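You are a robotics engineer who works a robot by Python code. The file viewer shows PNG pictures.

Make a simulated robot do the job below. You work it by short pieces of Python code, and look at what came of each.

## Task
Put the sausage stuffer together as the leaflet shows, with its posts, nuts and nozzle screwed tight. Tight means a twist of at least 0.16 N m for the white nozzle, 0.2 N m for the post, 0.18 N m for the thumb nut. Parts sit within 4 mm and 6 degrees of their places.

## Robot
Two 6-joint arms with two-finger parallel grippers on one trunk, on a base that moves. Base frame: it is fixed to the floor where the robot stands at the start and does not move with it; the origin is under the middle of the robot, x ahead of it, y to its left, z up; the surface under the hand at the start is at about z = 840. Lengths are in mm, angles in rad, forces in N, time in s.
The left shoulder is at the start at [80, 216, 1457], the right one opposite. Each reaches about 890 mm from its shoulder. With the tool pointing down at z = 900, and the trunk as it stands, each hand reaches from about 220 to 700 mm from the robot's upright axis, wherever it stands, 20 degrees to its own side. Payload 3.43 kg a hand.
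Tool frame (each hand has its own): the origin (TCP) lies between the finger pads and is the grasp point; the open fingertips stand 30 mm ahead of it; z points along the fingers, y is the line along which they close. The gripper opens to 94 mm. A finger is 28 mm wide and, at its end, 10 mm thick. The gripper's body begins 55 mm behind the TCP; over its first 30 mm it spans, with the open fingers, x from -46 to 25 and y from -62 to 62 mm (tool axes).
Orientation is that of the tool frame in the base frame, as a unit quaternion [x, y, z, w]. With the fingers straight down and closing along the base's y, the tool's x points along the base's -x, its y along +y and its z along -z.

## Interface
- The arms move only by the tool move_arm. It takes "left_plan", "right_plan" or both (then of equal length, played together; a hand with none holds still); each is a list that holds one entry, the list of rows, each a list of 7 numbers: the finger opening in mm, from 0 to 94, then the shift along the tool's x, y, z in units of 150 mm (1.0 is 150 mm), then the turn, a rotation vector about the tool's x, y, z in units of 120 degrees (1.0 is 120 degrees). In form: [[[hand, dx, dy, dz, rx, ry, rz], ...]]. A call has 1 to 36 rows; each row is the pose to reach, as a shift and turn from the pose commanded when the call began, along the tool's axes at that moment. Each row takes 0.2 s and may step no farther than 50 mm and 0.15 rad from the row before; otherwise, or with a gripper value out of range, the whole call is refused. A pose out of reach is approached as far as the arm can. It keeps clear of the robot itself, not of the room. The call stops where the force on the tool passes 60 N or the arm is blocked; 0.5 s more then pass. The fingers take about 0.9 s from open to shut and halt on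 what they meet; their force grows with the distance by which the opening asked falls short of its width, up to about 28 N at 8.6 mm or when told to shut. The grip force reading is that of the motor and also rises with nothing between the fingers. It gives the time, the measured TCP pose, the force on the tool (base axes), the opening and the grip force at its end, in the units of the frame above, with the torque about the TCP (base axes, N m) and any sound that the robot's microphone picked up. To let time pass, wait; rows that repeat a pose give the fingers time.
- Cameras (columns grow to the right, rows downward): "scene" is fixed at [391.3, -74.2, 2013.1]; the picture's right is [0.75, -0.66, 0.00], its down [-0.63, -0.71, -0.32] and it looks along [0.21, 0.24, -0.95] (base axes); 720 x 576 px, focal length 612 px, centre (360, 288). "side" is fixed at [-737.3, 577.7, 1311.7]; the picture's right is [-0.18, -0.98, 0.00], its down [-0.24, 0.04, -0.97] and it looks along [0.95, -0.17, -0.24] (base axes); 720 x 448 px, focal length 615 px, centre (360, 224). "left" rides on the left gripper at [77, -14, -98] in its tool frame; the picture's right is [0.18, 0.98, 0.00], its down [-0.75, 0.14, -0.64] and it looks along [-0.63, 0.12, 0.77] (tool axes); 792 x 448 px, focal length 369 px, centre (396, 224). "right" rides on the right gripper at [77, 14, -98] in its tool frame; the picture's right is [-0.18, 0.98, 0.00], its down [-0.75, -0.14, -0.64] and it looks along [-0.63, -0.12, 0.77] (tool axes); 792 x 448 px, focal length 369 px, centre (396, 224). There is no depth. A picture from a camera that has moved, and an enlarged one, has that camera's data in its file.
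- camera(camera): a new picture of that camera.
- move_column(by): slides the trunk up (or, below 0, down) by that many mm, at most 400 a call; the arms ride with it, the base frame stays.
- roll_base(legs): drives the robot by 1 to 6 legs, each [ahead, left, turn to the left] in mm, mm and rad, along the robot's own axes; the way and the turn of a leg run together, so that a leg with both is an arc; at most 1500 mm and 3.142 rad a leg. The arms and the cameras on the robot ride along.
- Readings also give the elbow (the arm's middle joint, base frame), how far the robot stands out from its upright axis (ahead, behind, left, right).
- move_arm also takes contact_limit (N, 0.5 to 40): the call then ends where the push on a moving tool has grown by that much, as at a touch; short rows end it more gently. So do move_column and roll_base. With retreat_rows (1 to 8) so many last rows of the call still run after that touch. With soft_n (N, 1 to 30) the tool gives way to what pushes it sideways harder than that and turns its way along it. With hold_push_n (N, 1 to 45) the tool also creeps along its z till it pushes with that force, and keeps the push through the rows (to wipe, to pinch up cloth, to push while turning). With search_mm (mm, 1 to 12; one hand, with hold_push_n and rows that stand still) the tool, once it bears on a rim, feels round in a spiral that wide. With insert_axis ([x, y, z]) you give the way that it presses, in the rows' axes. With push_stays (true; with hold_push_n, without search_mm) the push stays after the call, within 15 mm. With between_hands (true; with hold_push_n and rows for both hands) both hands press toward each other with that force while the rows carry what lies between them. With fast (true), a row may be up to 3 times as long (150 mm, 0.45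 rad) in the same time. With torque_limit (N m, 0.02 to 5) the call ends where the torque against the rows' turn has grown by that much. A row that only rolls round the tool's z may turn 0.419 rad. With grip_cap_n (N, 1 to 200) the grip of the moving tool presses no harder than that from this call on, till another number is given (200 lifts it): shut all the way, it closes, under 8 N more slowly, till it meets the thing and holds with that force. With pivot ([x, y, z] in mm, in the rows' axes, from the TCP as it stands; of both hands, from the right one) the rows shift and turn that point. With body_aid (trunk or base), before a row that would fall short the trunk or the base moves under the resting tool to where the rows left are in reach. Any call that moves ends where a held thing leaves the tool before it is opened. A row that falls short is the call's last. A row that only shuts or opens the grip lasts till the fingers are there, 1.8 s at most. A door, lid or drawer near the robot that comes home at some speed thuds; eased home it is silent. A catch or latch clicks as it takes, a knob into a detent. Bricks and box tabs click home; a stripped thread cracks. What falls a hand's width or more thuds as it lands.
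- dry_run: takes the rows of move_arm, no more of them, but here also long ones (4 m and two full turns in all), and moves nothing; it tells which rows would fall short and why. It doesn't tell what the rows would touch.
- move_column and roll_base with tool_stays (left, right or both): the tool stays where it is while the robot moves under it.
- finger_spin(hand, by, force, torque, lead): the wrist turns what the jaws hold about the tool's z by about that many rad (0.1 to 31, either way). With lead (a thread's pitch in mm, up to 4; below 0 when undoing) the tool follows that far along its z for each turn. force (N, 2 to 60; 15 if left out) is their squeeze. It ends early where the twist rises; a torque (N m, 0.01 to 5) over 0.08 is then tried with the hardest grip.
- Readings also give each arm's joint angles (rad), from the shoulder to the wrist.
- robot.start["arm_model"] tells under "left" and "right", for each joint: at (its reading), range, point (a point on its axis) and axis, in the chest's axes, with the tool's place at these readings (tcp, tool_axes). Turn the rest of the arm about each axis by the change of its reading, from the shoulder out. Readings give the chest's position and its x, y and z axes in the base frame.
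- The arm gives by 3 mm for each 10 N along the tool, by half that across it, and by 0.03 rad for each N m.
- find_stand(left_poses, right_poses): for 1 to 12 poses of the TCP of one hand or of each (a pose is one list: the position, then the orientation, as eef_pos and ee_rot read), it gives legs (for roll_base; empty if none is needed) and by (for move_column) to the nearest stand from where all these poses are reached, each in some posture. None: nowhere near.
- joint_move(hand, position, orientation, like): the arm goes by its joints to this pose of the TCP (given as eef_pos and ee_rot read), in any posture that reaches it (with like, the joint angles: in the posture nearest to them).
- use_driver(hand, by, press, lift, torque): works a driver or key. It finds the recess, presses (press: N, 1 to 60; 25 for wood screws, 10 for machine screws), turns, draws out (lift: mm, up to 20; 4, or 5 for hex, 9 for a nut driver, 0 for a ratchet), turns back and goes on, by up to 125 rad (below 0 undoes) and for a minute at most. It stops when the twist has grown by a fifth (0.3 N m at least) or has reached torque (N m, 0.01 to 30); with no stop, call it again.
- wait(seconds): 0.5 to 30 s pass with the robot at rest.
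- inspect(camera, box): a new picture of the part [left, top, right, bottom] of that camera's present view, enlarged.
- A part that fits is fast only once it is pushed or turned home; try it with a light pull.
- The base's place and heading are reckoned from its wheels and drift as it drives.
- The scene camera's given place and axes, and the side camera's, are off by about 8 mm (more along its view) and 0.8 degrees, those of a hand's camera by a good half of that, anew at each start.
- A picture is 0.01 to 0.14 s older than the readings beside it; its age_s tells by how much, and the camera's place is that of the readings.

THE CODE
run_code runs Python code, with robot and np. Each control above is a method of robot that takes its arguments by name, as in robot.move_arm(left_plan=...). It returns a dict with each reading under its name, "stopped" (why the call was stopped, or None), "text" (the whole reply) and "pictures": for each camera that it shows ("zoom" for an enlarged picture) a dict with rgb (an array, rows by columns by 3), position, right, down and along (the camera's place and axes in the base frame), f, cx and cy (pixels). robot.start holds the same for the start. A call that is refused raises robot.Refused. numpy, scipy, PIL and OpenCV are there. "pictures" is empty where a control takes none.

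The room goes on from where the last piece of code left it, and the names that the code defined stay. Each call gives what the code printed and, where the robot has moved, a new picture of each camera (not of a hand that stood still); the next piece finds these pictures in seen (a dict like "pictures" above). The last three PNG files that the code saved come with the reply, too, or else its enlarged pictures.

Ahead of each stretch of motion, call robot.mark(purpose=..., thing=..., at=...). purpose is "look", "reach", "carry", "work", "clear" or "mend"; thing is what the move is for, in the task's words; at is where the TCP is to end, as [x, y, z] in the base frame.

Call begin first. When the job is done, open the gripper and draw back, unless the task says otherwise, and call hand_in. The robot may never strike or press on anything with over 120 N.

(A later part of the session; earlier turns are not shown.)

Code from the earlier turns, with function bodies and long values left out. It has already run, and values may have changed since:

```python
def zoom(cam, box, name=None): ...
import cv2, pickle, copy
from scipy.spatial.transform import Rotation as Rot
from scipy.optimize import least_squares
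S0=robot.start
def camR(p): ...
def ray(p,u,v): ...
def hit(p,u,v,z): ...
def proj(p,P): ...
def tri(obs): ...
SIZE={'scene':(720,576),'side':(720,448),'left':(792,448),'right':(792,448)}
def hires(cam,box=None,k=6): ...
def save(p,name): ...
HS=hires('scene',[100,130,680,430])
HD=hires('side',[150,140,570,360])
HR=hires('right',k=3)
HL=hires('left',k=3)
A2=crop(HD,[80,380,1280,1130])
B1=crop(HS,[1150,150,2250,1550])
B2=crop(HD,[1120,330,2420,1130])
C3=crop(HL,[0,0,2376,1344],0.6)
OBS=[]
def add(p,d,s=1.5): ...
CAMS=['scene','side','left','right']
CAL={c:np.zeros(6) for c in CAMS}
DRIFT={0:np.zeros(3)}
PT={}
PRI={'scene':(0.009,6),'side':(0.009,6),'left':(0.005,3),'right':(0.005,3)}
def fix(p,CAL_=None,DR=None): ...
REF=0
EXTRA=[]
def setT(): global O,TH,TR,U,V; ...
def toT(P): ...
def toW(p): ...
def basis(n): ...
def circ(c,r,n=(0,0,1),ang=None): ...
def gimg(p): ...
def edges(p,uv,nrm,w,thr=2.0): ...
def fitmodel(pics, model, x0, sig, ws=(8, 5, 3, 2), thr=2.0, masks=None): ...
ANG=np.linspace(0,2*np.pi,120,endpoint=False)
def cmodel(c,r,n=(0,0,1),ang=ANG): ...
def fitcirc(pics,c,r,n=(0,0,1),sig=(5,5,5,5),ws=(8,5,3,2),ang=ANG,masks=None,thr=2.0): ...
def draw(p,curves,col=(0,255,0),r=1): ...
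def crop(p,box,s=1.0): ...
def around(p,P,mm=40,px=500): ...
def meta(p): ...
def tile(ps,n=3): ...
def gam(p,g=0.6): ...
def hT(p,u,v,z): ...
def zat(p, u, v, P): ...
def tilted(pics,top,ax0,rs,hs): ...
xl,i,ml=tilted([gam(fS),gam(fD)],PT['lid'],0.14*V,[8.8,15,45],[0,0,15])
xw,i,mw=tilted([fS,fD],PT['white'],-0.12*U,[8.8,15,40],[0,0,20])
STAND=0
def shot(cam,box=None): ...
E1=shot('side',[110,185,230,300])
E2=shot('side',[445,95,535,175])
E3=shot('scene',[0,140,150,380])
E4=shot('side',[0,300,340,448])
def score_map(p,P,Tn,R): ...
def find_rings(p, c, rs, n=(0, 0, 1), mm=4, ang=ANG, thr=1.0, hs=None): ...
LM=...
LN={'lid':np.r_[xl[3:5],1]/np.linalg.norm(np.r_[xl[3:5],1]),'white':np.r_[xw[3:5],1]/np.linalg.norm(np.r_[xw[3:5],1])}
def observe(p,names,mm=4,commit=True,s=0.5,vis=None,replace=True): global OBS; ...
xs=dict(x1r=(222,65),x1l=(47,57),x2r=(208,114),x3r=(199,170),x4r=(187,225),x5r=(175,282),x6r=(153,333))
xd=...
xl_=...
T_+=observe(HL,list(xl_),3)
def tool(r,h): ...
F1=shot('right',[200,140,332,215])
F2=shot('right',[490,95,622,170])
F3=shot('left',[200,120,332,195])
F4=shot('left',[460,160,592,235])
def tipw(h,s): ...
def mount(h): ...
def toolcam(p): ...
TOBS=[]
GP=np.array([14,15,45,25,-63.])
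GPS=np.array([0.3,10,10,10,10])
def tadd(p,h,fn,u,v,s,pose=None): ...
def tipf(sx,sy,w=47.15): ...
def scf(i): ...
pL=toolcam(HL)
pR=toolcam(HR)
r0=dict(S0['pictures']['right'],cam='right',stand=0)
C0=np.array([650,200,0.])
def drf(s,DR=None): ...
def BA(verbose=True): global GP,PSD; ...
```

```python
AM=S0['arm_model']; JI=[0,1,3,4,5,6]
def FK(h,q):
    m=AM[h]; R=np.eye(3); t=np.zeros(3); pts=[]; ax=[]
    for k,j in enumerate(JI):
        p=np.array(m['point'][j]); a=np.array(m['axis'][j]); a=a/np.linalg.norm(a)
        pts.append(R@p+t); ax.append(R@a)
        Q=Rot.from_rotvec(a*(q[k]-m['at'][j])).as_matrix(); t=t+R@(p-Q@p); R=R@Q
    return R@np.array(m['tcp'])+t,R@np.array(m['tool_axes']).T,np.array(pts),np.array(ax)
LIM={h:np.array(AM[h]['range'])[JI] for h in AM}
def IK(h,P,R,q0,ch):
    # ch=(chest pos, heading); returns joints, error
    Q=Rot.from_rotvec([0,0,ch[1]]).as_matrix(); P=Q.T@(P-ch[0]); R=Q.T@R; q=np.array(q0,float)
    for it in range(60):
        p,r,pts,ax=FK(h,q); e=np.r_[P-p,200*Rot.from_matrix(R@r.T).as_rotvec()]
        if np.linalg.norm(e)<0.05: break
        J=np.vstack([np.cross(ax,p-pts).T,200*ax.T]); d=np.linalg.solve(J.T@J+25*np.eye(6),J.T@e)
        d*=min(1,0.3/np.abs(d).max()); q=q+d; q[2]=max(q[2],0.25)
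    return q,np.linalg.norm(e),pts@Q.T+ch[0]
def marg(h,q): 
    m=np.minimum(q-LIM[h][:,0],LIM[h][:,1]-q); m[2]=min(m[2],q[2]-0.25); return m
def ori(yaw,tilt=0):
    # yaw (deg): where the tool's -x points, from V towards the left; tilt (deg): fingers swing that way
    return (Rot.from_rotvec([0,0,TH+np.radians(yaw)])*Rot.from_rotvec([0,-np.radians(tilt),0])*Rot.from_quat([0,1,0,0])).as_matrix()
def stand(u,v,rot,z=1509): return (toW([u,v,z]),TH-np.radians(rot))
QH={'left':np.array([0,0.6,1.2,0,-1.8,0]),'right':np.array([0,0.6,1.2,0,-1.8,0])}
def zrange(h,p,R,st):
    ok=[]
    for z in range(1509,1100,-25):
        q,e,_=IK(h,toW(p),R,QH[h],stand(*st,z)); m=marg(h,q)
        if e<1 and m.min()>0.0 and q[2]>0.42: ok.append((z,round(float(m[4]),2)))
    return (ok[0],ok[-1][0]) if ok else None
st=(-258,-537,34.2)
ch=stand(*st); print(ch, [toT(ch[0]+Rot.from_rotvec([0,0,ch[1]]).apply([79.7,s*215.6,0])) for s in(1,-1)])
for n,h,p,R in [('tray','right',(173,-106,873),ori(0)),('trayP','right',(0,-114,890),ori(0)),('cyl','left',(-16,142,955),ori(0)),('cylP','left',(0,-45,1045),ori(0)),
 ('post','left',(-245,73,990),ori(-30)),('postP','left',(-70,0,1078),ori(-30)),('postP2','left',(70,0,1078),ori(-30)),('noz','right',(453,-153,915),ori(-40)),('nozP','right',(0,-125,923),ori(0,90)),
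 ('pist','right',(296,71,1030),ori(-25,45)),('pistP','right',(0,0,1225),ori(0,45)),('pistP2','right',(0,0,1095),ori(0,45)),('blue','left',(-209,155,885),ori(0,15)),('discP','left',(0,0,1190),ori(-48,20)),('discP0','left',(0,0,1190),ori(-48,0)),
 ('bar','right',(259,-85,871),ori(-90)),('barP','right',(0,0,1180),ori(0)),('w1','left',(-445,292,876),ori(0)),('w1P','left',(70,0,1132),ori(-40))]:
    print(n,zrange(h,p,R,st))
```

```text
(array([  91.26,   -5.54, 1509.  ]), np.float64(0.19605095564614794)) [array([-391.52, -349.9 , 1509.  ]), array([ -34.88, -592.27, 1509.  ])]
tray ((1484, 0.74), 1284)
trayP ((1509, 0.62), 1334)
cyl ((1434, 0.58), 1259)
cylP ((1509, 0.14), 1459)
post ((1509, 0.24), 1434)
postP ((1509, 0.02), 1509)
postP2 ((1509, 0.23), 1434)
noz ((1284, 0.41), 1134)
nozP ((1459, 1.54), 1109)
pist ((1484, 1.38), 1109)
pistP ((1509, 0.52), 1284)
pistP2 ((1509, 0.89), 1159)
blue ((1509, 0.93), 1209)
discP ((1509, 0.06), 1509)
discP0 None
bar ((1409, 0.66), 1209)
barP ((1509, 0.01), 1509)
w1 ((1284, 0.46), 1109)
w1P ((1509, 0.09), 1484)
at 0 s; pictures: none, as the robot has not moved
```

```python
from scipy.spatial.transform import Slerp
LAST=dict(S0); GRIP={'left':94.,'right':94.}
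def m2r(P,R=None):  # map -> readings' frame
    Q,t=drf(STAND); P=Q.T@(np.asarray(P)-t); return P if R is None else (P,Q.T@R)
def r2m(P,R=None):
    Q,t=drf(STAND); P=Q@np.asarray(P)+t; return P if R is None else (P,Q@R)
def pose(h):
    p=dict(robot.camera(camera=h)['pictures'][h],cam=h); return r2m(*toolcam(p))
def poseT(h): P,R=pose(h); return toT(P),R
def yt(R):
    z=R[:,2]@TR; y=R[:,1]@TR; yaw=np.degrees(np.arctan2(-y[1],-y[0])); d=np.array([-np.sin(np.radians(yaw)),np.cos(np.radians(yaw)),0])
    return np.array([yaw,np.degrees(np.arctan2(z@d,-z[2])),np.degrees(np.arcsin(y[2]))])
def chest(dz=0):
    P=r2m(np.array(LAST['chest position'],float)); a=LAST['chest axes'][0]; return P+[0,0,dz],np.arctan2(a[1],a[0])+DRIFT[STAND][2]
def joints(h): return np.array(LAST[h+'_joint angles'])[JI]
ZT=838.3
WORLD={'table':('b',-1400,545,-215,345,800,ZT),'wall':('b',-1400,900,345,500,0,2000),'plate':('b',-124,124,-170,73,ZT,854.5),'block':('b',-87,87,-39,39,854,900),
 'studL':('c',-70,0,4.5,900,920),'studR':('c',70,0,4.5,900,920),'ypeg':('c',-95,-125,4,854,881),'gpeg':('c',95,-125,11,854,882),'sock':('c',98,-68,12,854,883),
 'board':('b',-470,-155,43,312,ZT,845),'gtray':('b',-460,-290,-125,15,ZT,866),'old':('c',-215,-125,43,ZT,847),'xylo':('b',-900,-560,-200,330,ZT,880),'xrod':('c',-940,-30,50,ZT,1110),
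 'post1':('c',-245.3,73,12.5,845,1037),'post2':('c',-184.7,71.6,12.5,845,1037),'tamp':('c',-428.5,73,12,845,951),'grn':('c',-365,73,13,845,932),'grnf':('c',-365,73,18,845,850),'yel':('c',-378,137,6.5,845,931),'yelf':('c',-378,137,17,845,849),'wpeg':('c',-304.7,73,3.5,845,866),
 'nut1':('c',-437.6,121.3,17,845,864),'nut2':('c',-297,98,17,845,864),'blue':('c',-209.7,155.4,42.5,853,862),'white':('c',-206,253,40,845,864),'whiteh':('c',-206,251,16,845,883),'lid':('c',-333.5,243,47,845,866),'lidh':('c',-333.5,245,17,845,878),'brass':('c',-437,237,18,845,870),
 'cyl':('c',-19.4,187.3,46,ZT,959),'tray':('b',146,200,-152,-59,ZT,857),'bar':('b',235,283,-182,12,ZT,850.5),'pist':('c',296,71,42,ZT,851),'rod':('c',296,71,8,ZT,1079),'wheel':('c',438,-41,50,ZT,864),'noz':('c',454,-153.5,17.5,ZT,925)}
for k in range(6): WORLD['leaf%d'%k]=('b',112,540,133+24*k,345,ZT,ZT+45*(k+1))
def boxpts(x0,x1,y0,y1,z0,z1,s=9):
    g=[np.linspace(a,b,max(2,int(np.ceil((b-a)/s))+1)) for a,b in((x0,x1),(y0,y1),(z0,z1))]; P=np.stack(np.meshgrid(*g,indexing='ij'),-1)
    m=np.ones(P.shape[:3],bool); m[1:-1,1:-1,1:-1]=False; return P[m]
_BODY={h:np.vstack([boxpts(-25,25,-53,53,-75,-54),boxpts(-46,25,-53,53,-105,-70),boxpts(58,108,*((-3,36) if h=='right' else (-36,3)),-135,-82),boxpts(-38,38,-38,38,-170,-105,14)]) for h in AM}
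def handpts(h,w):
    f=np.vstack([boxpts(-14,14,w/2,w/2+10,5,30,5),boxpts(-14,14,w/2,w/2+15,-68,5,7)]); return np.vstack([f,f*[1,-1,1],_BODY[h]])
def sdist(X,o):
    if o[0]=='b': lo=np.array(o[1::2]); hi=np.array(o[2::2]); d=np.maximum(lo-X,X-hi)
    else: d=np.c_[np.hypot(X[:,0]-o[1],X[:,1]-o[2])-o[3],np.maximum(o[4]-X[:,2],X[:,2]-o[5])]
    return np.linalg.norm(np.maximum(d,0),axis=1)+np.minimum(d.max(1),0)
HELD={'left':None,'right':None}
def bodypts(h,P,R,w,pts):
    X=handpts(h,w)
    if HELD[h] is not None: X=np.vstack([X,HELD[h]])
    X=toT(P+X@R.T); A=toT(pts); t=np.linspace(0,1,9)[:,None]
    S=np.vstack([A[1]+(A[2]-A[1])*t,A[2]+(A[4]-A[2])*t]); return np.vstack([X,S]),np.r_[np.zeros(len(X)),np.full(9,65.),np.full(9,52.)]
def check(h,seq,dz=None,other=True,lim=15):
    q=joints(h); best={}; mm=np.full(6,9.); emax=0; oh='left' if h=='right' else 'right'
    from scipy.spatial import cKDTree
    for k,(P,R,w) in enumerate(seq):
        ch=chest(0 if dz is None else dz[k] if np.ndim(dz) else dz); q,e,pts=IK(h,P,R,q,ch); emax=max(emax,e); mm=np.minimum(mm,marg(h,q))
        X,r=bodypts(h,P,R,w,pts)
        for n,o in WORLD.items():
            d=(sdist(X,o)-r).min()
            if d<best.get(n,(lim,))[0]: best[n]=(round(float(d),1),k)
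        if other:
            Q=Rot.from_rotvec([0,0,ch[1]]).as_matrix(); p2,r2,pt2,_=FK(oh,joints(oh)); X2,rr=bodypts(oh,Q@p2+ch[0],Q@r2,GRIP[oh],pt2@Q.T+ch[0])
            d=(np.linalg.norm(X[::6,None]-X2[None,::6],axis=-1)).min(); d=min(d,(np.linalg.norm(X[-18:,None]-X2[None],axis=-1)-r[-18:,None]-rr[None]).min(),(np.linalg.norm(X[:,None]-X2[None,-18:],axis=-1)-r[:,None]-rr[None,-18:]).min())
            if d<best.get('ARM',(60,))[0]: best['ARM']=(round(float(d),1),k)
    print(h,len(seq),'rows; ikerr %.1f'%emax,'margins',mm,'qend',q,'near',best); return best
def path(P0,R0,w0,wps,v=42,wv=0.135,acc=0.34,blend=40,n=None):
    # wps: (point in table frame, R or None, opening or None[, speed mm/row])
    Ps=[P0];Rs=[R0];Ws=[w0];Vs=[]
    for x in wps: Ps.append(toW(x[0])); Rs.append(Rs[-1] if x[1] is None else x[1]); Ws.append(Ws[-1] if x[2] is None else x[2]); Vs.append(x[3] if len(x)>3 else v)
    Ps=np.array(Ps); m=len(wps); s=np.linspace(0,m,200*m+1); X=np.stack([np.interp(s,np.arange(m+1),Ps[:,k]) for k in range(3)],1); L=np.linalg.norm(np.diff(Ps,axis=0),axis=1)
    for i in range(1,m):
        b=min(blend,0.45*L[i-1],0.45*L[i])
        if b<0.5: continue
        a0=i-b/L[i-1]; a1=i+b/L[i]; k=(s>=a0)&(s<=a1); t=np.where(s[k]<i,0.5*(s[k]-a0)/(i-a0),0.5+0.5*(s[k]-i)/(a1-i))[:,None]
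        X[k]=(1-t)**2*(Ps[i]+(Ps[i-1]-Ps[i])*b/L[i-1])+2*t*(1-t)*Ps[i]+t**2*(Ps[i]+(Ps[i+1]-Ps[i])*b/L[i])
    sl=Slerp(np.arange(m+1),Rot.from_matrix(np.array(Rs))); RR=sl(s); W=np.interp(s,np.arange(m+1),Ws)
    dx=np.linalg.norm(np.diff(X,axis=0),axis=1); da=(RR[:-1].inv()*RR[1:]).magnitude(); vv=np.array(Vs)[np.minimum(s[:-1].astype(int),m-1)]
    ds=np.maximum.reduce([dx/v,da/wv,np.abs(np.diff(W))/25,np.full(len(dx),1e-6)]); cap=np.minimum(1,ds/np.maximum(dx/vv,1e-9)); u=np.r_[0,np.minimum(cap[:-1],cap[1:]),0]
    for i in range(1,len(u)): u[i]=min(u[i],np.sqrt(u[i-1]**2+2*acc*ds[i-1]))
    for i in range(len(u)-2,-1,-1): u[i]=min(u[i],np.sqrt(u[i+1]**2+2*acc*ds[i]))
    t=np.r_[0,np.cumsum(2*ds/(u[:-1]+u[1:]))]; N=max(1,int(np.ceil(t[-1]))) if n is None else n
    sk=np.clip(np.interp(np.arange(1,N+1)/N*t[-1],t,s),0,m)
    return [(np.array([np.interp(a,s,X[:,k]) for k in range(3)]),sl(a).as_matrix(),float(np.interp(a,s,W))) for a in sk]
def rows(P0,R0,seq): return [[float(np.clip(w,0,94))]+(R0.T@(P-P0)/150).tolist()+(Rot.from_matrix(R0.T@R).as_rotvec()/np.radians(120)).tolist() for P,R,w in seq]
def rep(r,hs=('left','right')):
    global LAST
    LAST={k:v for k,v in r.items() if k!='pictures'}
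    extra=[l for l in r['text'].split('\n') if not any(l.startswith(k) for k in('t:','left_','right_','trunk travel','robot x','stands out','chest '))]
    print('t',r['t'],'stopped',r['stopped'],'chest z',r['chest position'][2],extra)
    for h in hs:
        P,R=r2m(*tool(r,h)); print(' ',h,toT(P),'ytr',yt(R),'F',np.array(r[h+'_contact_force'])@TR,'M',np.array(r[h+'_moment'])@TR,'w',r[h+'_grip_width'],'gf',r[h+'_grip_force'],'q',joints(h))
    return r
def go(left=None,right=None,run=True,pk={},hold=0,chk=True,**kw):
    plans={h:w for h,w in(('left',left),('right',right)) if w is not None}; st={h:pose(h) for h in plans}
    seq={h:path(*st[h],GRIP[h],plans[h],**pk) for h in plans}; N=max(len(s) for s in seq.values())
    seq={h:path(*st[h],GRIP[h],plans[h],n=N,**pk) for h in plans}
    for h in seq:
        seq[h]+=[seq[h][-1]]*hold
        if chk: check(h,seq[h])
    arg={h+'_plan':[rows(*st[h],seq[h])] for h in seq}
    if not run:
        if N+hold<=36: print(robot.dry_run(**arg)['text'][:600])
        return seq
    r=robot.move_arm(**arg,**kw)
    for h in seq: GRIP[h]=seq[h][-1][2]
    return rep(r,list(seq))
def grip(h,w,n=1,**kw):
    r=robot.move_arm(**{h+'_plan':[[[float(w),0,0,0,0,0,0]]*n]},**kw); GRIP[h]=w; return rep(r,[h])
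def mark(purpose,thing,p): robot.mark(purpose=purpose,thing=thing,at=[round(float(x),1) for x in m2r(toW(p))])
def column(by,run=True,**kw):
    for h in AM:
        P,R=pose(h); zs=np.linspace(0,by,7)[1:]; check(h,[(P+[0,0,z],R,GRIP[h]) for z in zs],dz=zs,other=False)
    if run: return rep(robot.move_column(by=float(by),**kw))
def leg(u,v,rot):
    P,a=chest(); T_,b=stand(u,v,rot); th=b-a; d=Rot.from_rotvec([0,0,-a]).apply(T_-P)[:2]
    M=np.eye(2) if abs(th)<1e-4 else np.array([[np.sin(th),-(1-np.cos(th))],[1-np.cos(th),np.sin(th)]])/th
    return [float(x) for x in np.linalg.solve(M,d)]+[float(th)]
L1=leg(-263,-540,34); print(L1)
c0=chest(); c1=stand(-263,-540,34,c0[0][2]); Q=Rot.from_rotvec([0,0,c1[1]-c0[1]]).as_matrix()
for h in AM:
    P,R=pose(h); P1=Q@(P-c0[0])+c1[0]; X=toT(P1+handpts(h,94)@(Q@R).T); print(h,toT(P1),yt(Q@R),sorted((round(sdist(X,o).min()),n) for n,o in WORLD.items())[:3])
```

```text
[83.75226285288976, -11.979068775633996, 0.1995416141501366]
left [-711.4    53.95  997.88] [-34.02  -0.01  -0.02] [(88, 'xylo'), (116, 'xrod'), (130, 'table')]
right [  85.19    2.92 1116.43] [-34.01   0.02  -0.01] [(168, 'cyl'), (169, 'studR'), (171, 'rod')]
at 0 s; pictures: none, as the robot has not moved
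```

```python
mark('reach','sausage stuffer parts',(85,3,1116))
r=rep(robot.roll_base(legs=[L1])); print(r['robot x, y, heading'])
STAND=1; DRIFT[1]=np.zeros(3)
```

```text
t 1.6 stopped None chest z 1456.7 []
  left [-716.1    49.97  999.2 ] ytr [-33.73   0.     0.  ] F [-0.14  0.28 -0.7 ] M [ 0.02 -0.01 -0.01] w 94.3 gf 0.0 q [ 1.25  0.47  1.38  0.   -1.85 -1.25]
  right [  80.92    4.49 1115.9 ] ytr [-33.73   0.     0.  ] F [0.57 0.14 1.1 ] M [ 0.01  0.01 -0.03] w 94.2 gf 0.1 q [-0.39  0.86  1.05  0.   -1.91  0.39]
[83.1, -1.0, 0.204]
at 2 s; pictures: scene, right, left, side
```

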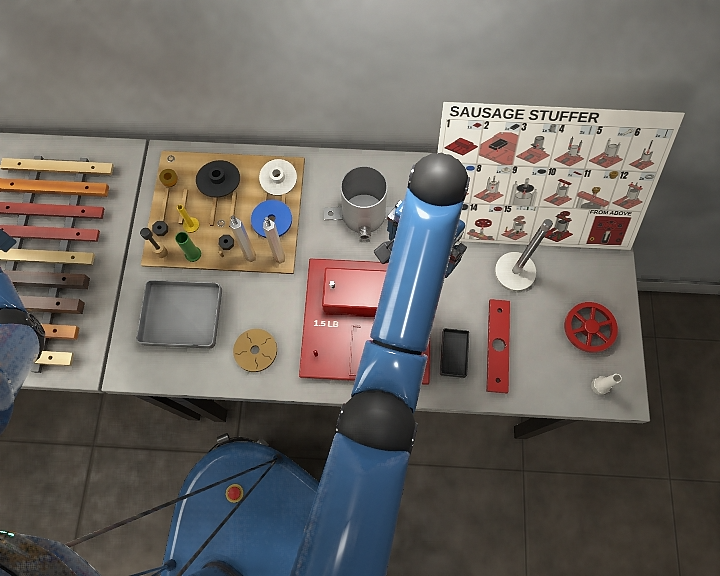

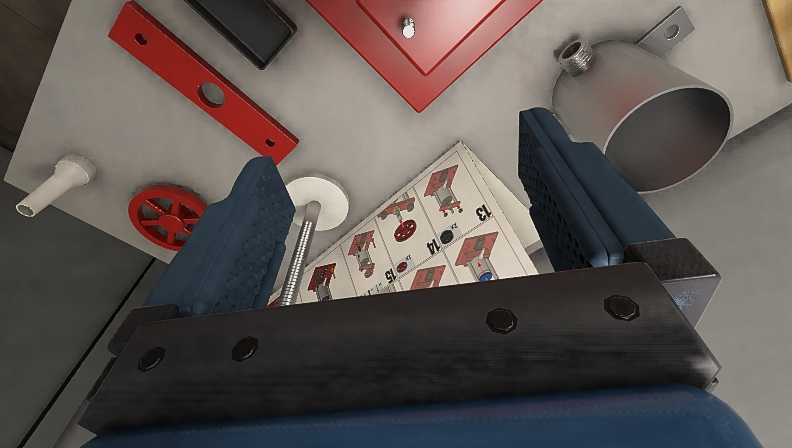

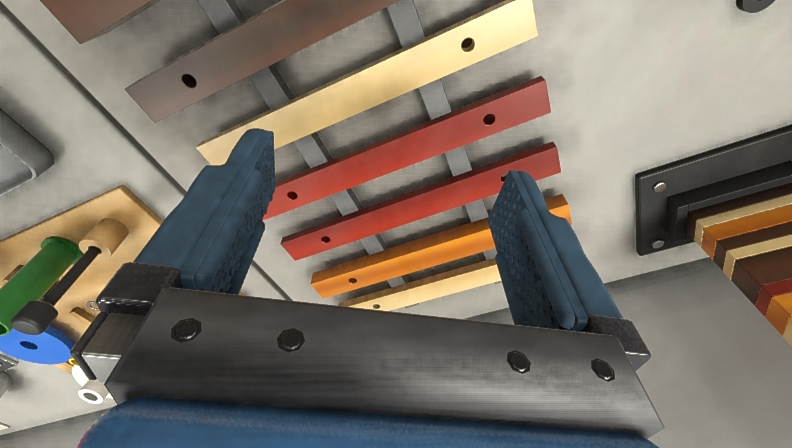

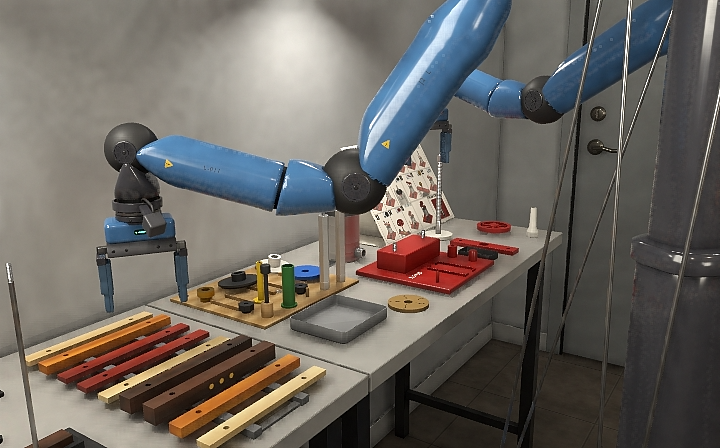

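```python
def snap(cam,P,mm=30,base=None):
    b=fix(base if base is not None else shot(cam)); W,H=SIZE[cam]; uv=proj(b,P); d=(np.asarray(P)-b['position'])@b['along']
    hh=min(max(mm*b['f']/d,H/12),H/2); hw=hh*W/H
    x=np.clip(uv[0],hw,W-hw); y=np.clip(uv[1],hh,H-hh)
    return shot(cam,[x-hw,y-hh,x+hw,y+hh])
def marks(cam,names,mm=4,**kw):
    b=shot(cam); T=[]
    for n in names: T+=observe(snap(cam,PT[n],max(LM[n])+mm+8,b),[n],mm,**kw)
    return T
LM['cylrim']=[43.25,45.5]; PT['cylrim']=toW([-19.4,187.3,958.6])
for p in(fix(HS),): print(fitcirc([p],PT['cylrim'],45.6,sig=(1,1,.01,1),ws=(3,2,2)),fitcirc([p],PT['cylrim'],43.2,sig=(1,1,.01,1),ws=(3,2,2)))
LM['noz']=[7.3,8.5]
T_=marks('right',['studR','bar1','bar2','barc','earR','earL','cylrim'],9)
T_+=marks('left',['x6r','x5r','x4r','x3r','x2r','x4l'][:5]+['white','blue'],9)
save(tile(T_,7),'l1.png')
```

```text
(array([769.52, 343.11, 958.6 ,  45.39]), {'n': 116, 'inl': 1.0, 'med': 0.11}) (array([769.53, 343.12, 958.6 ,  43.35]), {'n': 120, 'inl': 1.0, 'med': 0.09})
right studR {'n': 120, 'inl': 1.0, 'med': 0.12, 'q': 7.4, 'shift': array([3.  , 0.35]), 'scale': -0.8, 'ppm': 8.3} 
right bar1 {'n': 120, 'inl': 1.0, 'med': 0.18, 'q': 4.5, 'shift': array([3.58, 0.62]), 'scale': -0.1, 'ppm': 5.5} 
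right bar2 {'n': 120, 'inl': 0.97, 'med': 0.3, 'q': 3.9, 'shift': array([3.63, 1.21]), 'scale': -0.2, 'ppm': 6.6} 
right barc {'n': 120, 'inl': 0.94, 'med': 0.37, 'q': 4.0, 'shift': array([3.54, 0.88]), 'scale': -0.0, 'ppm': 6.0} 
right earR {'n': 101, 'inl': 0.53, 'med': 0.89, 'q': 0.8, 'shift': array([-4.19,  7.24]), 'scale': -2.9, 'ppm': 5.5} REJECT
right earL {'n': 120, 'inl': 0.87, 'med': 0.21, 'q': 3.6, 'shift': array([ 2.36, -2.18]), 'scale': 1.3, 'ppm': 6.6} 
right cylrim {'n': 202, 'inl': 0.93, 'med': 0.39, 'q': 3.6, 'shift': array([ 2.52, -0.72]), 'scale': -0.7, 'ppm': 3.6} 
left x6r {'n': 120, 'inl': 0.78, 'med': 0.56, 'q': 3.6, 'shift': array([ 0.82, -3.98]), 'scale': 4.9, 'ppm': 9.9} 
left x5r {'n': 60, 'inl': 0.45, 'med': 1.15, 'q': 1.4, 'shift': array([ 2.36, -9.09]), 'scale': -1.2, 'ppm': 8.4} REJECT
left x4r {'n': 120, 'inl': 0.91, 'med': 0.32, 'q': 4.8, 'shift': array([ 1.83, -3.35]), 'scale': 3.4, 'ppm': 7.5} 
left x3r {'n': 120, 'inl': 0.94, 'med': 0.3, 'q': 4.9, 'shift': array([ 2.17, -3.19]), 'scale': 2.7, 'ppm': 6.8} 
left x2r {'n': 120, 'inl': 0.98, 'med': 0.16, 'q': 5.7, 'shift': array([ 2.34, -2.87]), 'scale': 2.4, 'ppm': 6.3} 
left white {'n': 240, 'inl': 1.0, 'med': 0.11, 'q': 6.5, 'shift': array([ 3.54, -1.86]), 'scale': 0.3, 'ppm': 4.7} 
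left blue {'n': 204, 'inl': 0.94, 'med': 0.16, 'q': 4.9, 'shift': array([ 2.97, -1.77]), 'scale': 0.3, 'ppm': 3.8}
at 2 s; pictures: l1.png
```

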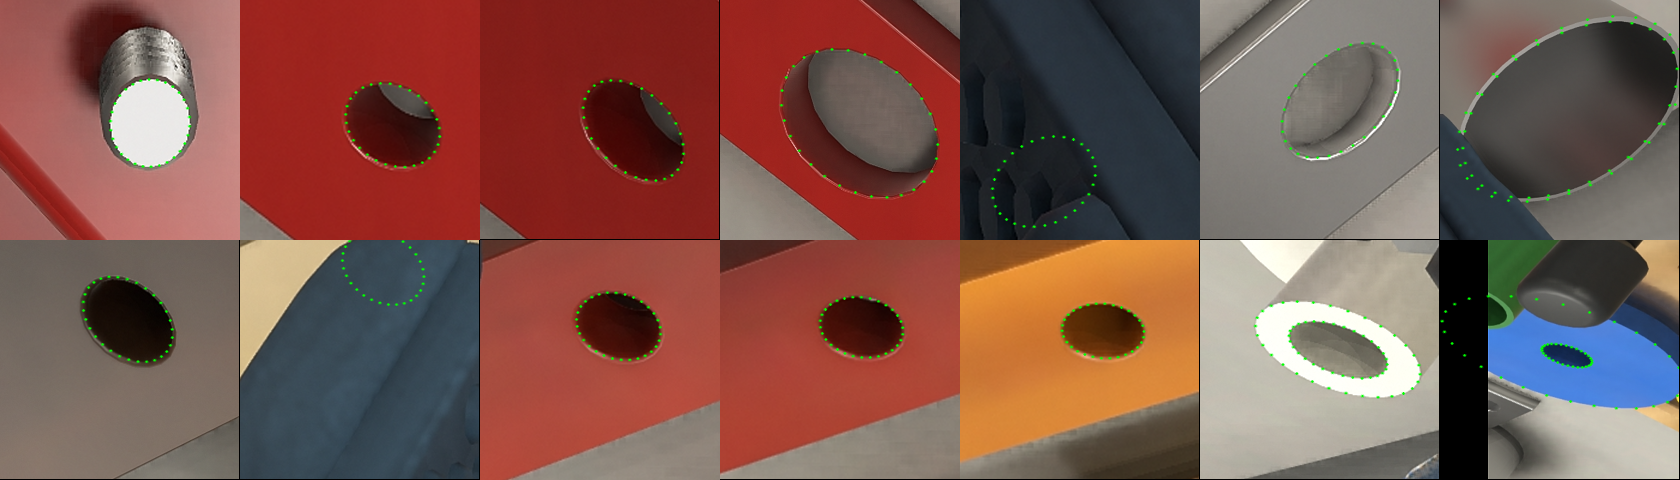

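```python
LM['cylrim']=[43.3,45.4]
observe(HS,['cylrim']); observe(HD,['cylrim'])
EXTRA.append(lambda D:[(D['earL'][2]-D['earR'][2])/0.3,(np.linalg.norm(D['earL']-D['earR'])-140)/0.3])
BA(); setT()
def segs(pairs,n=30,m=0.08):
    P=[];T=[]
    for a,b in pairs:
        a=np.asarray(a,float);b=np.asarray(b,float);t=np.linspace(m,1-m,n)[:,None];P.append(a+(b-a)*t);T.append(np.tile((b-a)/np.linalg.norm(b-a),(n,1)))
    return np.vstack(P),np.vstack(T)
def rect(u,v,z,yaw,a,b):
    c,s=np.cos(np.radians(yaw)),np.sin(np.radians(yaw)); C=[toW([u+c*x-s*y,v+s*x+c*y,z]) for x,y in((-a,-b),(a,-b),(a,b),(-a,b))]
    return [(C[i],C[(i+1)%4]) for i in range(4)]
sT=fix(shot('scene',[400,310,520,406])); 
def traym(x): return segs(rect(*x[:4],x[4],x[5])+rect(*x[:4],x[4]-x[6],x[5]-x[6]),m=0.12)
xt,i=fitmodel([gam(sT),gam(fix(HR)),gam(fix(HD))],traym,[173,-106,856.5,-2.5,25,45,1.6],[2,2,2,2,2,2,.5],ws=(6,4,3,2),thr=1); print(xt,i)
def framem(x): 
    o=rect(*x[:4],x[4],x[5]); n=rect(*x[:4],x[4]-x[6],x[5]-x[6]); P,T=segs([o[1],o[3],n[1],n[3]])
    P2,T2=segs([o[0],o[2],n[0],n[2]],n=40,m=0.06); k=np.abs(toT(P2)[:,0])>14; return np.vstack([P,P2[k]]),np.vstack([T,T2[k]])
xf,i=fitmodel([fix(HS),fix(HD)],framem,[0,-113.5,860,0,29.2,50,2.7],[2,2,2,1,2,2,.5],ws=(4,3,2,2),thr=1); print(xf,i)
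save(tile([draw(gam(around(p,toW([173,-106,856]),60,600)),[traym(xt)[0]]) for p in(sT,fix(HR))]+[draw(around(p,toW([0,-113,860]),60,600),[framem(xf)[0]]) for p in(fix(HS),fix(HD))],2),'l1.png')
for n in ['cylrim','earL','earR','studL','studR']: print(n,toT(PT[n]))
```

```text
scene cylrim {'n': 240, 'inl': 1.0, 'med': 0.12, 'q': 5.5, 'shift': array([-0.05, -0.06]), 'scale': 0.0, 'ppm': 3.1} 
side cylrim {'n': 227, 'inl': 0.56, 'med': 0.89, 'q': 2.1, 'shift': array([-0.2 ,  0.76]), 'scale': -2.8, 'ppm': 2.4} REJECT
rms 0.80 bad [('side', 'x6r', 40, [2.2, 2.1]), ('right', 'studR', 71, [-1.1, 4.7]), ('right', 'earR', 76, [-4.8, 0.4])]
scene [0.56 0.02 0.09] [ 0.83  7.08 -4.36] +- [0.1  0.07 0.04] [1.5  1.91 0.82]
side [0.04 0.12 0.46] [ 2.25  6.73 -0.94] +- [0.06 0.06 0.05] [1.33 1.27 0.95]
left [-0.24  0.18  0.16] [ 1.78 -4.56 -5.91] +- [0.09 0.05 0.05] [0.17 0.26 0.36]
right [-0.02 -0.5   0.09] [0.95 0.91 2.09] +- [0.09 0.05 0.04] [0.17 0.26 0.36]
drift 1 [ 0.76 -2.73] -0.335
grip [ 13.49  23.57  39.42  21.62 -62.52]
[ 173.3  -105.33  856.02   -3.1    24.88   44.73    0.  ] {'n': 718, 'inl': 0.92, 'med': 0.43}
Traceback (most recent call last):
  File "code21", line 20, in <module>
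    xf,i=fitmodel([fix(HS),fix(HD)],framem,[0,-113.5,860,0,29.2,50,2.7],[2,2,2,1,2,2,.5],ws=(4,3,2,2),thr=1); print(xf,i)
         ~~~~~~~~^^^^^^^^^^^^^^^^^^^^^^^^^^^^^^^^^^^^^^^^^^^^^^^^^^^^^^^^^^^^^^^^^^^^^^^^^^^^^^^^^^^^^^^^^^^
  File "code10", line 43, in fitmodel
    s=least_squares(res,x,loss='cauchy',f_scale=max(0.7,w/4),x_scale=np.minimum(sig,1)); x=s.x
  File "code10", line 42, in res
    return np.concatenate([np.sum((proj(p,P)-e)*n,1)[ok] for p,e,n,ok in data]+[(y-x0)/sig])
                                   ~~~~~~~~~^~
ValueError: operands could not be broadcast together with shapes (201,2) (188,2)
at 2 s; pictures: 119_zoom.png
```

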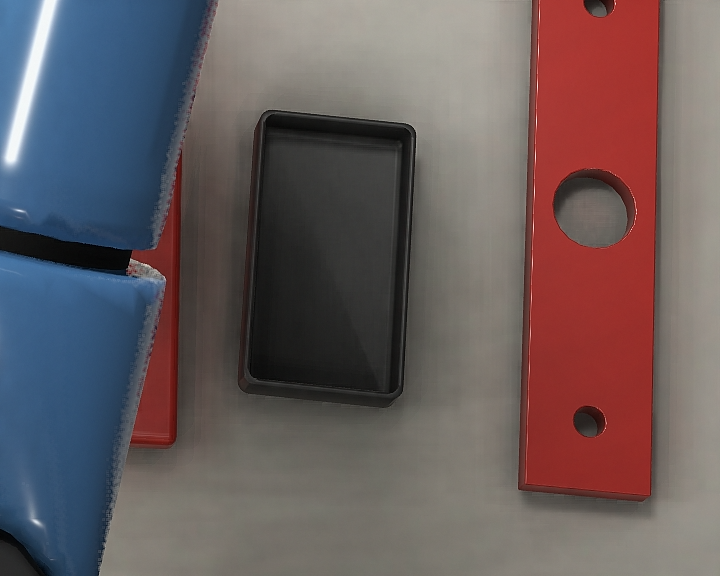

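```python
def resid(cams=CAMS,thr=0):
    out=[]
    for k,o in enumerate(OBS):
        if o[0]['cam'] in cams and o[1] in PSD:
            f=fix(o[0]); d=(PT[o[1]]-f['position'])@f['along']; e=(np.array(o[2:4])-proj(f,PT[o[1]]))*d/f['f']
            if np.hypot(*e)>thr: out.append('%d %s%d %s xy(%.2f %.2f) e(%.2f %.2f)'%(k,o[0]['cam'][:2],o[0]['stand'],o[1],(o[2]-f['cx'])/f['f'],(o[3]-f['cy'])/f['f'],*e))
    print('\n'.join(out))
resid(['left','right']); resid(['scene','side'],0.4)
for h in AM: print(h,toolcam(shot(h))[0],LAST[h+'_eef_pos'])
# straightness of the rail's edge in the hand camera
g=dict(HR); P=np.linspace([400,975],[1900,800],16); P=np.array([[x,np.interp(x,[135*3,657*3],[322*3,264*3])] for x in np.linspace(900,1550,14)])
e,ok,b=edges(g,P,np.tile([0,1.],(len(P),1)),10); c=np.polyfit(e[:,0],e[:,1],1); print(np.round(e[:,1]-np.polyval(c,e[:,0]),2))
g=dict(HL); P=np.array([[x,np.interp(x,[300/0.6,1100/0.6],[518/0.6,603/0.6])] for x in np.linspace(520,1800,20)])
e,ok,b=edges(g,P,np.tile([0,1.],(len(P),1)),6); c=np.polyfit(e[:,0],e[:,1],1); print(np.round(e[:,1]-np.polyval(c,e[:,0]),2))
```

```text
21 ri0 wheel xy(-0.18 0.14) e(0.33 0.34)
22 ri0 pist xy(0.16 0.04) e(-0.06 -1.72)
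23 ri0 gpeg xy(0.08 -0.58) e(-0.38 -0.08)
24 ri0 outlet0 xy(0.87 -0.43) e(-0.23 -0.61)
71 ri0 studR xy(0.49 -0.36) e(0.14 -0.62)
72 ri0 bar1 xy(0.05 -0.08) e(0.15 -0.05)
73 ri0 bar2 xy(-0.23 -0.25) e(-0.16 -0.00)
74 ri0 barc xy(-0.08 -0.16) e(0.02 -0.05)
75 ri0 sock xy(0.22 -0.45) e(0.01 0.00)
76 ri0 earR xy(0.77 -0.21) e(0.89 -0.07)
77 le0 x1r xy(0.19 0.12) e(-0.00 -0.04)
78 le0 x1l xy(0.68 -0.09) e(0.03 -0.03)
79 le0 x2r xy(0.12 0.05) e(0.04 0.11)
80 le0 x2l xy(0.65 -0.22) e(0.02 0.01)
81 le0 x3r xy(0.02 -0.07) e(-0.06 0.12)
82 le0 x3l xy(0.58 -0.39) e(0.00 0.00)
83 le0 x4r xy(-0.09 -0.20) e(-0.17 0.10)
84 le0 x5r xy(-0.22 -0.36) e(-0.00 -0.02)
85 le0 x6r xy(-0.41 -0.55) e(-0.24 0.14)
89 ri1 studR xy(0.03 -0.52) e(0.01 0.07)
90 ri1 bar1 xy(-0.34 -0.22) e(-0.09 -0.00)
91 ri1 bar2 xy(-0.69 -0.50) e(0.03 -0.02)
92 ri1 barc xy(-0.50 -0.35) e(-0.03 -0.01)
93 ri1 earL xy(0.75 -0.52) e(-0.04 0.04)
94 ri1 cylrim xy(0.73 -0.21) e(-0.05 0.12)
95 le1 x6r xy(-0.56 -0.39) e(0.06 -0.06)
96 le1 x4r xy(-0.28 -0.08) e(0.04 -0.03)
97 le1 x3r xy(-0.19 0.04) e(0.03 -0.04)
98 le1 x2r xy(-0.12 0.15) e(-0.02 -0.02)
99 le1 white xy(-0.83 0.47) e(0.01 0.05)
100 le1 blue xy(-0.99 0.33) e(-0.05 -0.03)
0 sc0 tamp xy(-0.35 -0.09) e(0.40 0.88)
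3 sc0 bdFR xy(-0.11 -0.02) e(0.14 0.37)
5 si0 tamp xy(-0.15 0.07) e(-0.88 -0.46)
8 si0 bdFR xy(-0.00 0.09) e(-0.47 -0.20)
11 sc0 outlet0 xy(0.01 -0.08) e(0.13 -1.39)
13 si0 outlet0 xy(0.01 0.05) e(0.50 -0.08)
14 si0 wheel xy(0.22 0.00) e(-0.48 0.09)
16 si0 pist xy(0.13 0.02) e(-0.42 -0.46)
17 si0 gpeg xy(0.18 0.04) e(-0.53 -0.07)
20 sc0 pist xy(0.25 -0.03) e(0.61 0.09)
25 sc0 x1r xy(-0.44 -0.20) e(0.18 -0.60)
26 sc0 x1l xy(-0.56 -0.20) e(2.44 -0.53)
27 sc0 x2r xy(-0.45 -0.16) e(-1.04 -0.13)
28 sc0 x3r xy(-0.45 -0.13) e(-0.81 -0.98)
29 sc0 x4r xy(-0.46 -0.09) e(-0.93 -1.03)
30 sc0 x5r xy(-0.47 -0.05) e(1.00 -0.32)
31 sc0 x6r xy(-0.48 -0.02) e(-1.36 -1.88)
32 si0 x1r xy(-0.37 0.15) e(0.06 -0.72)
33 si0 x1l xy(-0.51 0.21) e(0.35 -0.66)
34 si0 x2r xy(-0.34 0.16) e(-0.03 1.40)
35 si0 x2l xy(-0.48 0.22) e(0.98 0.70)
36 si0 x3r xy(-0.31 0.18) e(1.16 -1.07)
38 si0 x4r xy(-0.28 0.19) e(0.21 -1.43)
39 si0 x5r xy(-0.25 0.20) e(-0.69 -0.66)
40 si0 x6r xy(-0.21 0.20) e(-1.73 -1.63)
54 sc0 earL xy(-0.05 -0.12) e(-0.44 0.05)
left [175.85 733.62 998.01] [176.8, 734.1, 999.2]
right [ 713.92  142.47 1115.9 ] [712.7, 142.4, 1115.9]
[-3.77  1.23  1.08  0.96  0.62  0.61  0.48  0.44 -0.33 -0.18 -0.17 -0.22 -0.32 -0.43]
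[-0.97 -1.03 -1.17  0.23  1.16  0.13  0.42  1.15  0.29  0.06  0.21  0.19  0.12  1.19  0.44  0.39 -0.72 -0.77 -0.69 -0.63]
at 2 s; pictures: none, as the robot has not moved
```

```python
NUIS={}; NS=np.array([0.0005]*3+[0.3]*3)
def gkey(m): return (m['cam'],m.get('stand',0))+tuple(np.round(m['position'],1)) if m['cam'] in('left','right') else None
def BA(verbose=True):
    global GP,PSD
    cnt={}
    for o in OBS: cnt[o[1]]=cnt.get(o[1],0)+1
    names=sorted(n for n in cnt if cnt[n]>=2); ni={n:i for i,n in enumerate(names)}
    obs=[o for o in OBS if o[1] in ni]
    for n in names:
        if n not in PT: PT[n]=tri([(fix(o[0]),o[2],o[3]) for o in obs if o[1]==n])[0]
    st=[s for s in DRIFT if s!=REF]; sti={s:i+1 for i,s in enumerate(st)}; sti[REF]=0
    ms=[o[0] for o in obs]+[t[0] for t in TOBS]; no=len(obs)
    gs=sorted({gkey(o[0]) for o in obs}-{None}); gi=np.array([0 if gkey(m) is None else gs.index(gkey(m))+1 for m in ms[:no]]+[0]*len(TOBS))
    Rn=np.array([camR(m) for m in ms]); Pn=np.array([m['position'] for m in ms]); ci=np.array([CAMS.index(m['cam']) for m in ms])
    si=np.array([sti[m['stand']] if m['cam'] in('left','right') else 0 for m in ms])
    K=np.array([[m['f'],m['cx'],m['cy']] for m in ms]); UV=np.array([o[2:4] for o in obs]+[t[2:4] for t in TOBS],float); SG=np.array([o[4] for o in obs]+[t[4] for t in TOBS])
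    ix=np.array([ni[o[1]] for o in obs]); tsi=np.array([sti[t[6]] for t in TOBS]); tP=np.array([t[5][0] for t in TOBS]); tR=np.array([t[5][1] for t in TOBS])
    k0=24+3*len(st); k1=k0+6*len(gs); k2=k1+5; G0=np.array([14,15,45,25,-63.])
    x0=np.r_[np.concatenate([CAL[c] for c in CAMS]),np.concatenate([DRIFT[s] for s in st]),np.concatenate([NUIS.get(g,np.zeros(6)) for g in gs]),GP,np.concatenate([PT[n] for n in names])]
    pri=np.concatenate([[PRI[c][0]]*3+[PRI[c][1]]*3 for c in CAMS]+[[20,20,0.03]]*len(st)+[NS]*len(gs))
    def res(x):
        cal=x[:24].reshape(4,6); dr=np.vstack([np.zeros(3),x[24:k0].reshape(-1,3)]); nu=np.vstack([np.zeros(6),x[k0:k1].reshape(-1,6)])[gi]; g=x[k1:k2]; X=x[k2:].reshape(-1,3)
        Q=Rot.from_rotvec(dr*[0,0,1]).as_matrix(); tt=C0-Q@C0+dr*[1,1,0]
        Xt=tP+np.einsum('nij,nj->ni',tR,np.array([t[1](g) for t in TOBS])); Xt=np.einsum('nij,nj->ni',Q[tsi],Xt)+tt[tsi]
        W=np.vstack([X[ix],Xt]); W=np.einsum('nji,nj->ni',Q[si],W-tt[si])
        Y=np.einsum('nji,nj->ni',Rn,W-Pn)-cal[ci,3:]-nu[:,3:]; Y=np.einsum('nji,nj->ni',Rot.from_rotvec(cal[:,:3]).as_matrix()[ci],Y); Y=Y-np.cross(nu[:,:3],Y)
        r=[((K[:,1:]+K[:,:1]*Y[:,:2]/Y[:,2:]-UV)/SG[:,None]).ravel(),x[:k1]/pri,(g-G0)/GPS]
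        D=dict(zip(names,X))
        for e in EXTRA: r.append(np.atleast_1d(e(D)))
        return np.concatenate(r)
    sc_=np.r_[np.tile([1e-3]*3+[1]*3,4),np.tile([1,1,1e-3],len(st)),np.tile([1e-3]*3+[1]*3,len(gs)),np.ones(5+3*len(names))]
    s=least_squares(res,x0,x_scale=sc_,loss='soft_l1',f_scale=2.0,max_nfev=25); x=s.x
    for i,c in enumerate(CAMS): CAL[c]=x[6*i:6*i+6].copy()
    for i,k in enumerate(st): DRIFT[k]=x[24+3*i:27+3*i].copy()
    for i,g in enumerate(gs): NUIS[g]=x[k0+6*i:k0+6*i+6].copy()
    GP=x[k1:k2].copy(); PT.update({n:p.copy() for n,p in zip(names,x[k2:].reshape(-1,3))})
    sdv=np.sqrt(np.diag(np.linalg.inv(s.jac.T@s.jac))); PSD=dict(zip(names,sdv[k2:].reshape(-1,3)))
    if verbose:
        r=res(x)[:2*len(ms)].reshape(-1,2); nm=[o[1] for o in obs]+['@']*len(TOBS)
        print('rms %.2f'%np.sqrt(np.mean(r**2)),'bad',[(ms[k]['cam'],nm[k],k,np.round(r[k],1).tolist()) for k in range(len(ms)) if np.hypot(*r[k])>3])
        for i,c in enumerate(CAMS): 
            if verbose==2 or i>1: print(c,np.degrees(CAL[c][:3]),CAL[c][3:],'+-',np.degrees(sdv[6*i:6*i+3]),sdv[6*i+3:6*i+6])
        for k in st[-1:]: print('drift',k,DRIFT[k][:2],np.degrees(DRIFT[k][2]).round(3))
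        print('nuis',[(g[0][0],np.round(np.degrees(NUIS[g][:3]),2).tolist(),np.round(NUIS[g][3:],1).tolist()) for g in gs if np.abs(NUIS[g]/NS).max()>1.5])
    return names
OBS[:]=[(o[0],o[1],o[2],o[3],2.0) if o[1][0]=='x' and o[0]['cam'] in('scene','side') else o for o in OBS if o[1] not in('outlet0','pist')]
BA(2); setT()
def framem(x): 
    o=rect(*x[:4],x[4],x[5]); n=rect(*x[:4],x[4]-x[6],x[5]-x[6]); P,T=segs([o[1],o[3],n[1],n[3]])
    P2,T2=segs([o[0],o[2],n[0],n[2]],n=40,m=0.06); k=np.tile(np.abs(np.linspace(-1,1,40))>0.55,4); return np.vstack([P,P2[k]]),np.vstack([T,T2[k]])
xf,i=fitmodel([fix(HS),fix(HD)],framem,[0,-113.5,860,0,29.2,50,2.7],[2,2,2,1,2,2,.5],ws=(4,3,2,2),thr=1); print(xf,i)
sT=shot('scene',[400,310,520,406])
def traym(x): return segs(rect(*x[:4],x[4],x[5]),m=0.12)
xt,i=fitmodel([gam(fix(sT)),gam(fix(HR)),gam(fix(HD))],traym,[173.3,-105.3,856,-3.1,26,46],[2,2,2,2,2,2],ws=(3,2,2),thr=1); print(xt,i)
save(tile([draw(gam(around(p,toW([173,-106,856]),60,600)),[traym(xt)[0]]) for p in(fix(sT),fix(HR))]+[draw(around(p,toW([0,-113,860]),60,600),[framem(xf)[0]]) for p in(fix(HS),fix(HD))],2),'l1.png')
for n in ['cylrim','earL','earR','studL','studR']: print(n,toT(PT[n]))
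s=go(right=[((173.3,-105.3,935),ori(-3.1),68)],left=[((-560,-30,1075),ori(-20),60)],run=False)
```

```text
rms 0.31 bad []
scene [ 0.34 -0.12  0.07] [ 2.72  3.16 -4.64] +- [0.11 0.08 0.05] [1.66 2.06 0.84]
side [-0.07  0.14  0.39] [ 1.88  4.2  -0.78] +- [0.07 0.07 0.06] [1.54 1.59 1.07]
left [-0.09  0.15  0.23] [ 1.81 -4.14 -5.82] +- [0.11 0.06 0.06] [0.19 0.31 0.36]
right [ 0.24 -0.44  0.03] [0.85 1.56 2.07] +- [0.11 0.07 0.05] [0.2  0.29 0.37]
drift 1 [ 0.73 -2.74] -0.296
nuis []
[  -0.04 -113.16  859.24   -0.04   28.97   48.96    1.96] {'n': 384, 'inl': 0.76, 'med': 0.26}
[ 172.87 -105.58  855.63   -3.02   25.42   45.27] {'n': 359, 'inl': 0.92, 'med': 0.35}
cylrim [-19.38 188.44 956.33]
earL [-89.04 182.57 841.15]
earR [ 50.39 193.36 841.3 ]
studL [-70.02   0.   919.57]
studR [ 70.02   0.   919.64]
left 9 rows; ikerr 0.0 margins [ 0.62  1.31  0.46  2.86 -0.26  1.76] qend [ 1.05  0.16  2.11 -0.   -2.27 -0.81] near {}
right 9 rows; ikerr 0.0 margins [1.49 1.31 0.8  2.86 0.1  2.64] qend [-0.18  0.54  1.07 -0.   -1.61 -0.36] near {}
left hand would fall short: row 4, 5, 6, 7, 8, 9 (row 4: joint 5 at its end (1 is at the shoulder); short by 12.0 mm and 0.017 rad; no clear posture reaches the last pose from here; it does with the base -141.0 mm ahead and -141.0 to the left; it does with the tool turned by [0.244, -0.087, 0.0] rad about the base axes; with body_aid the robot looks for a place from which the rows are in reach)
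at 2 s; pictures: scene, side, l1.png
```

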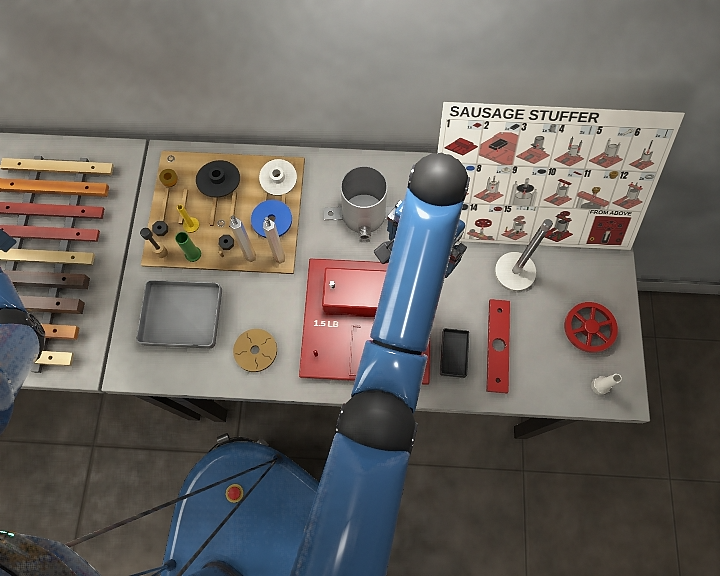

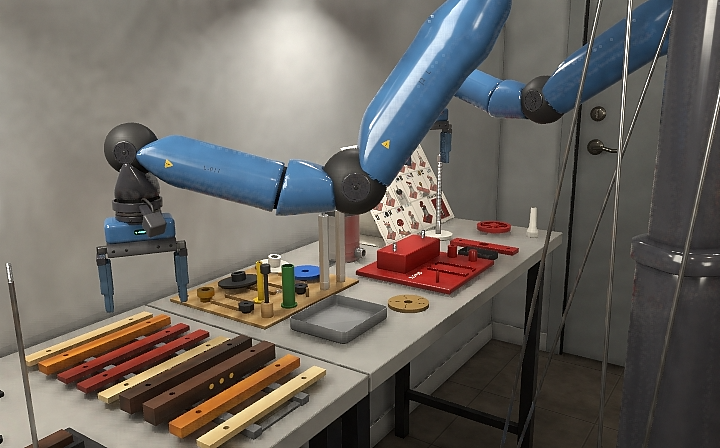

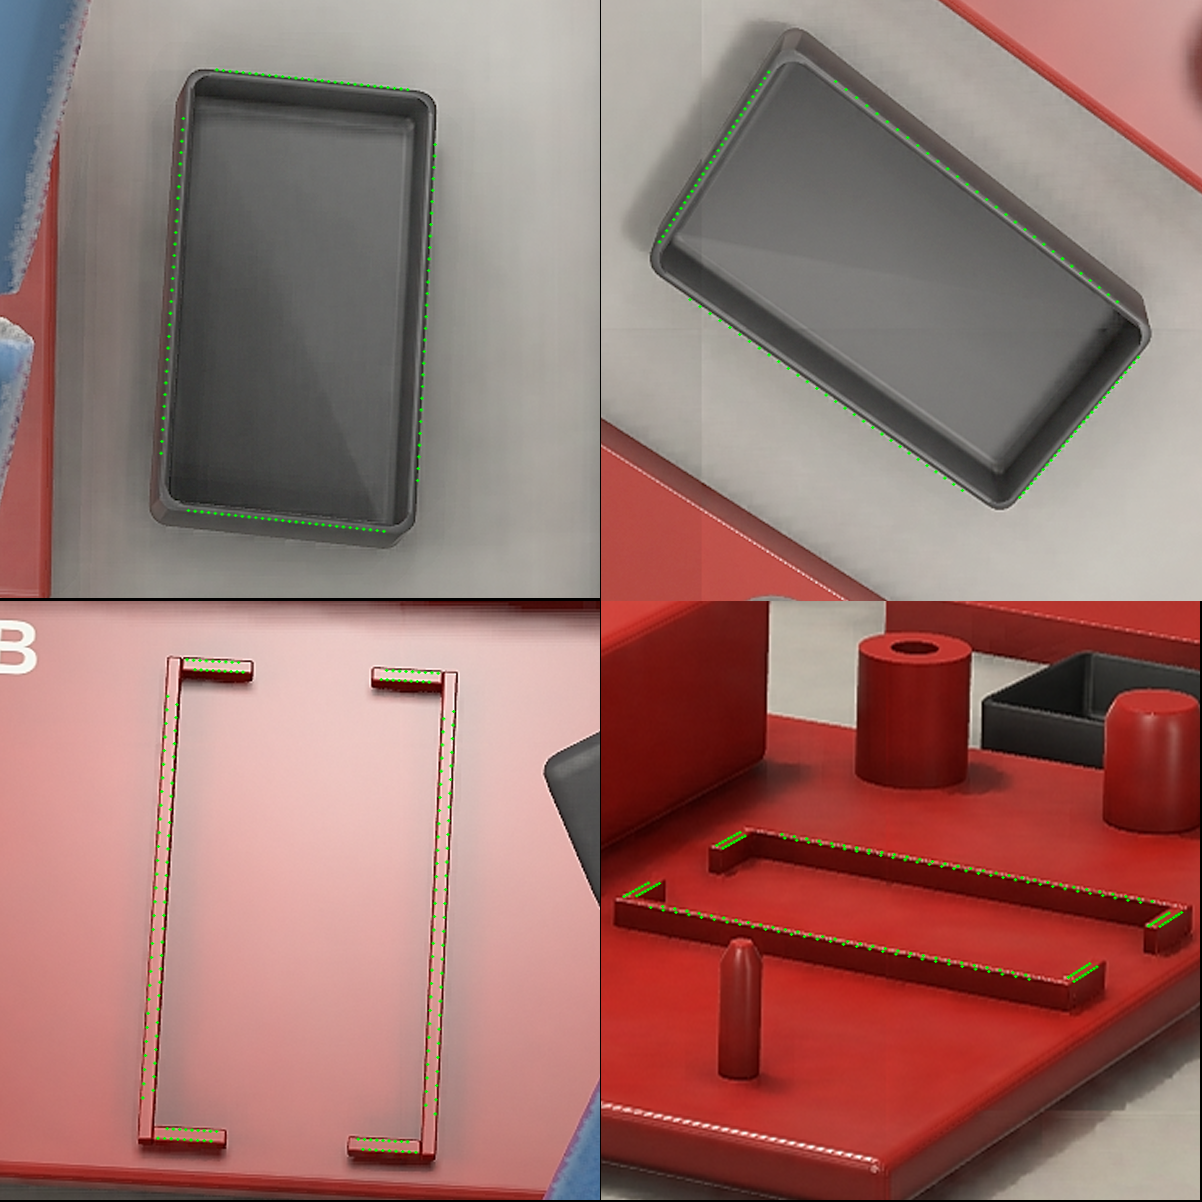

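```python
mark('reach','drip tray',(173,-105.5,876))
r=go(right=[((173,-105.5,925),ori(-3.05),68)])
P,R=poseT('right'); print(P,yt(R))
```

```text
right 9 rows; ikerr 0.0 margins [1.49 1.31 0.79 2.86 0.1  2.64] qend [-0.18  0.54  1.04 -0.   -1.58 -0.36] near {}
t 3.8 stopped None chest z 1457.0 ["right joints allow a turn about the tool's z of: [3.316, -2.618]"]
  right [ 174.   -106.83  924.9 ] ytr [-3.21 -0.07  0.15] F [-0.21  0.36  0.7 ] M [ 0.02 -0.01 -0.01] w 67.9 gf 0.0 q [-0.18  0.53  1.05  0.   -1.58 -0.36]
[ 173.81 -105.58  923.95] [-3.03 -0.08  0.17]
at 4 s; pictures: scene, right, side
```

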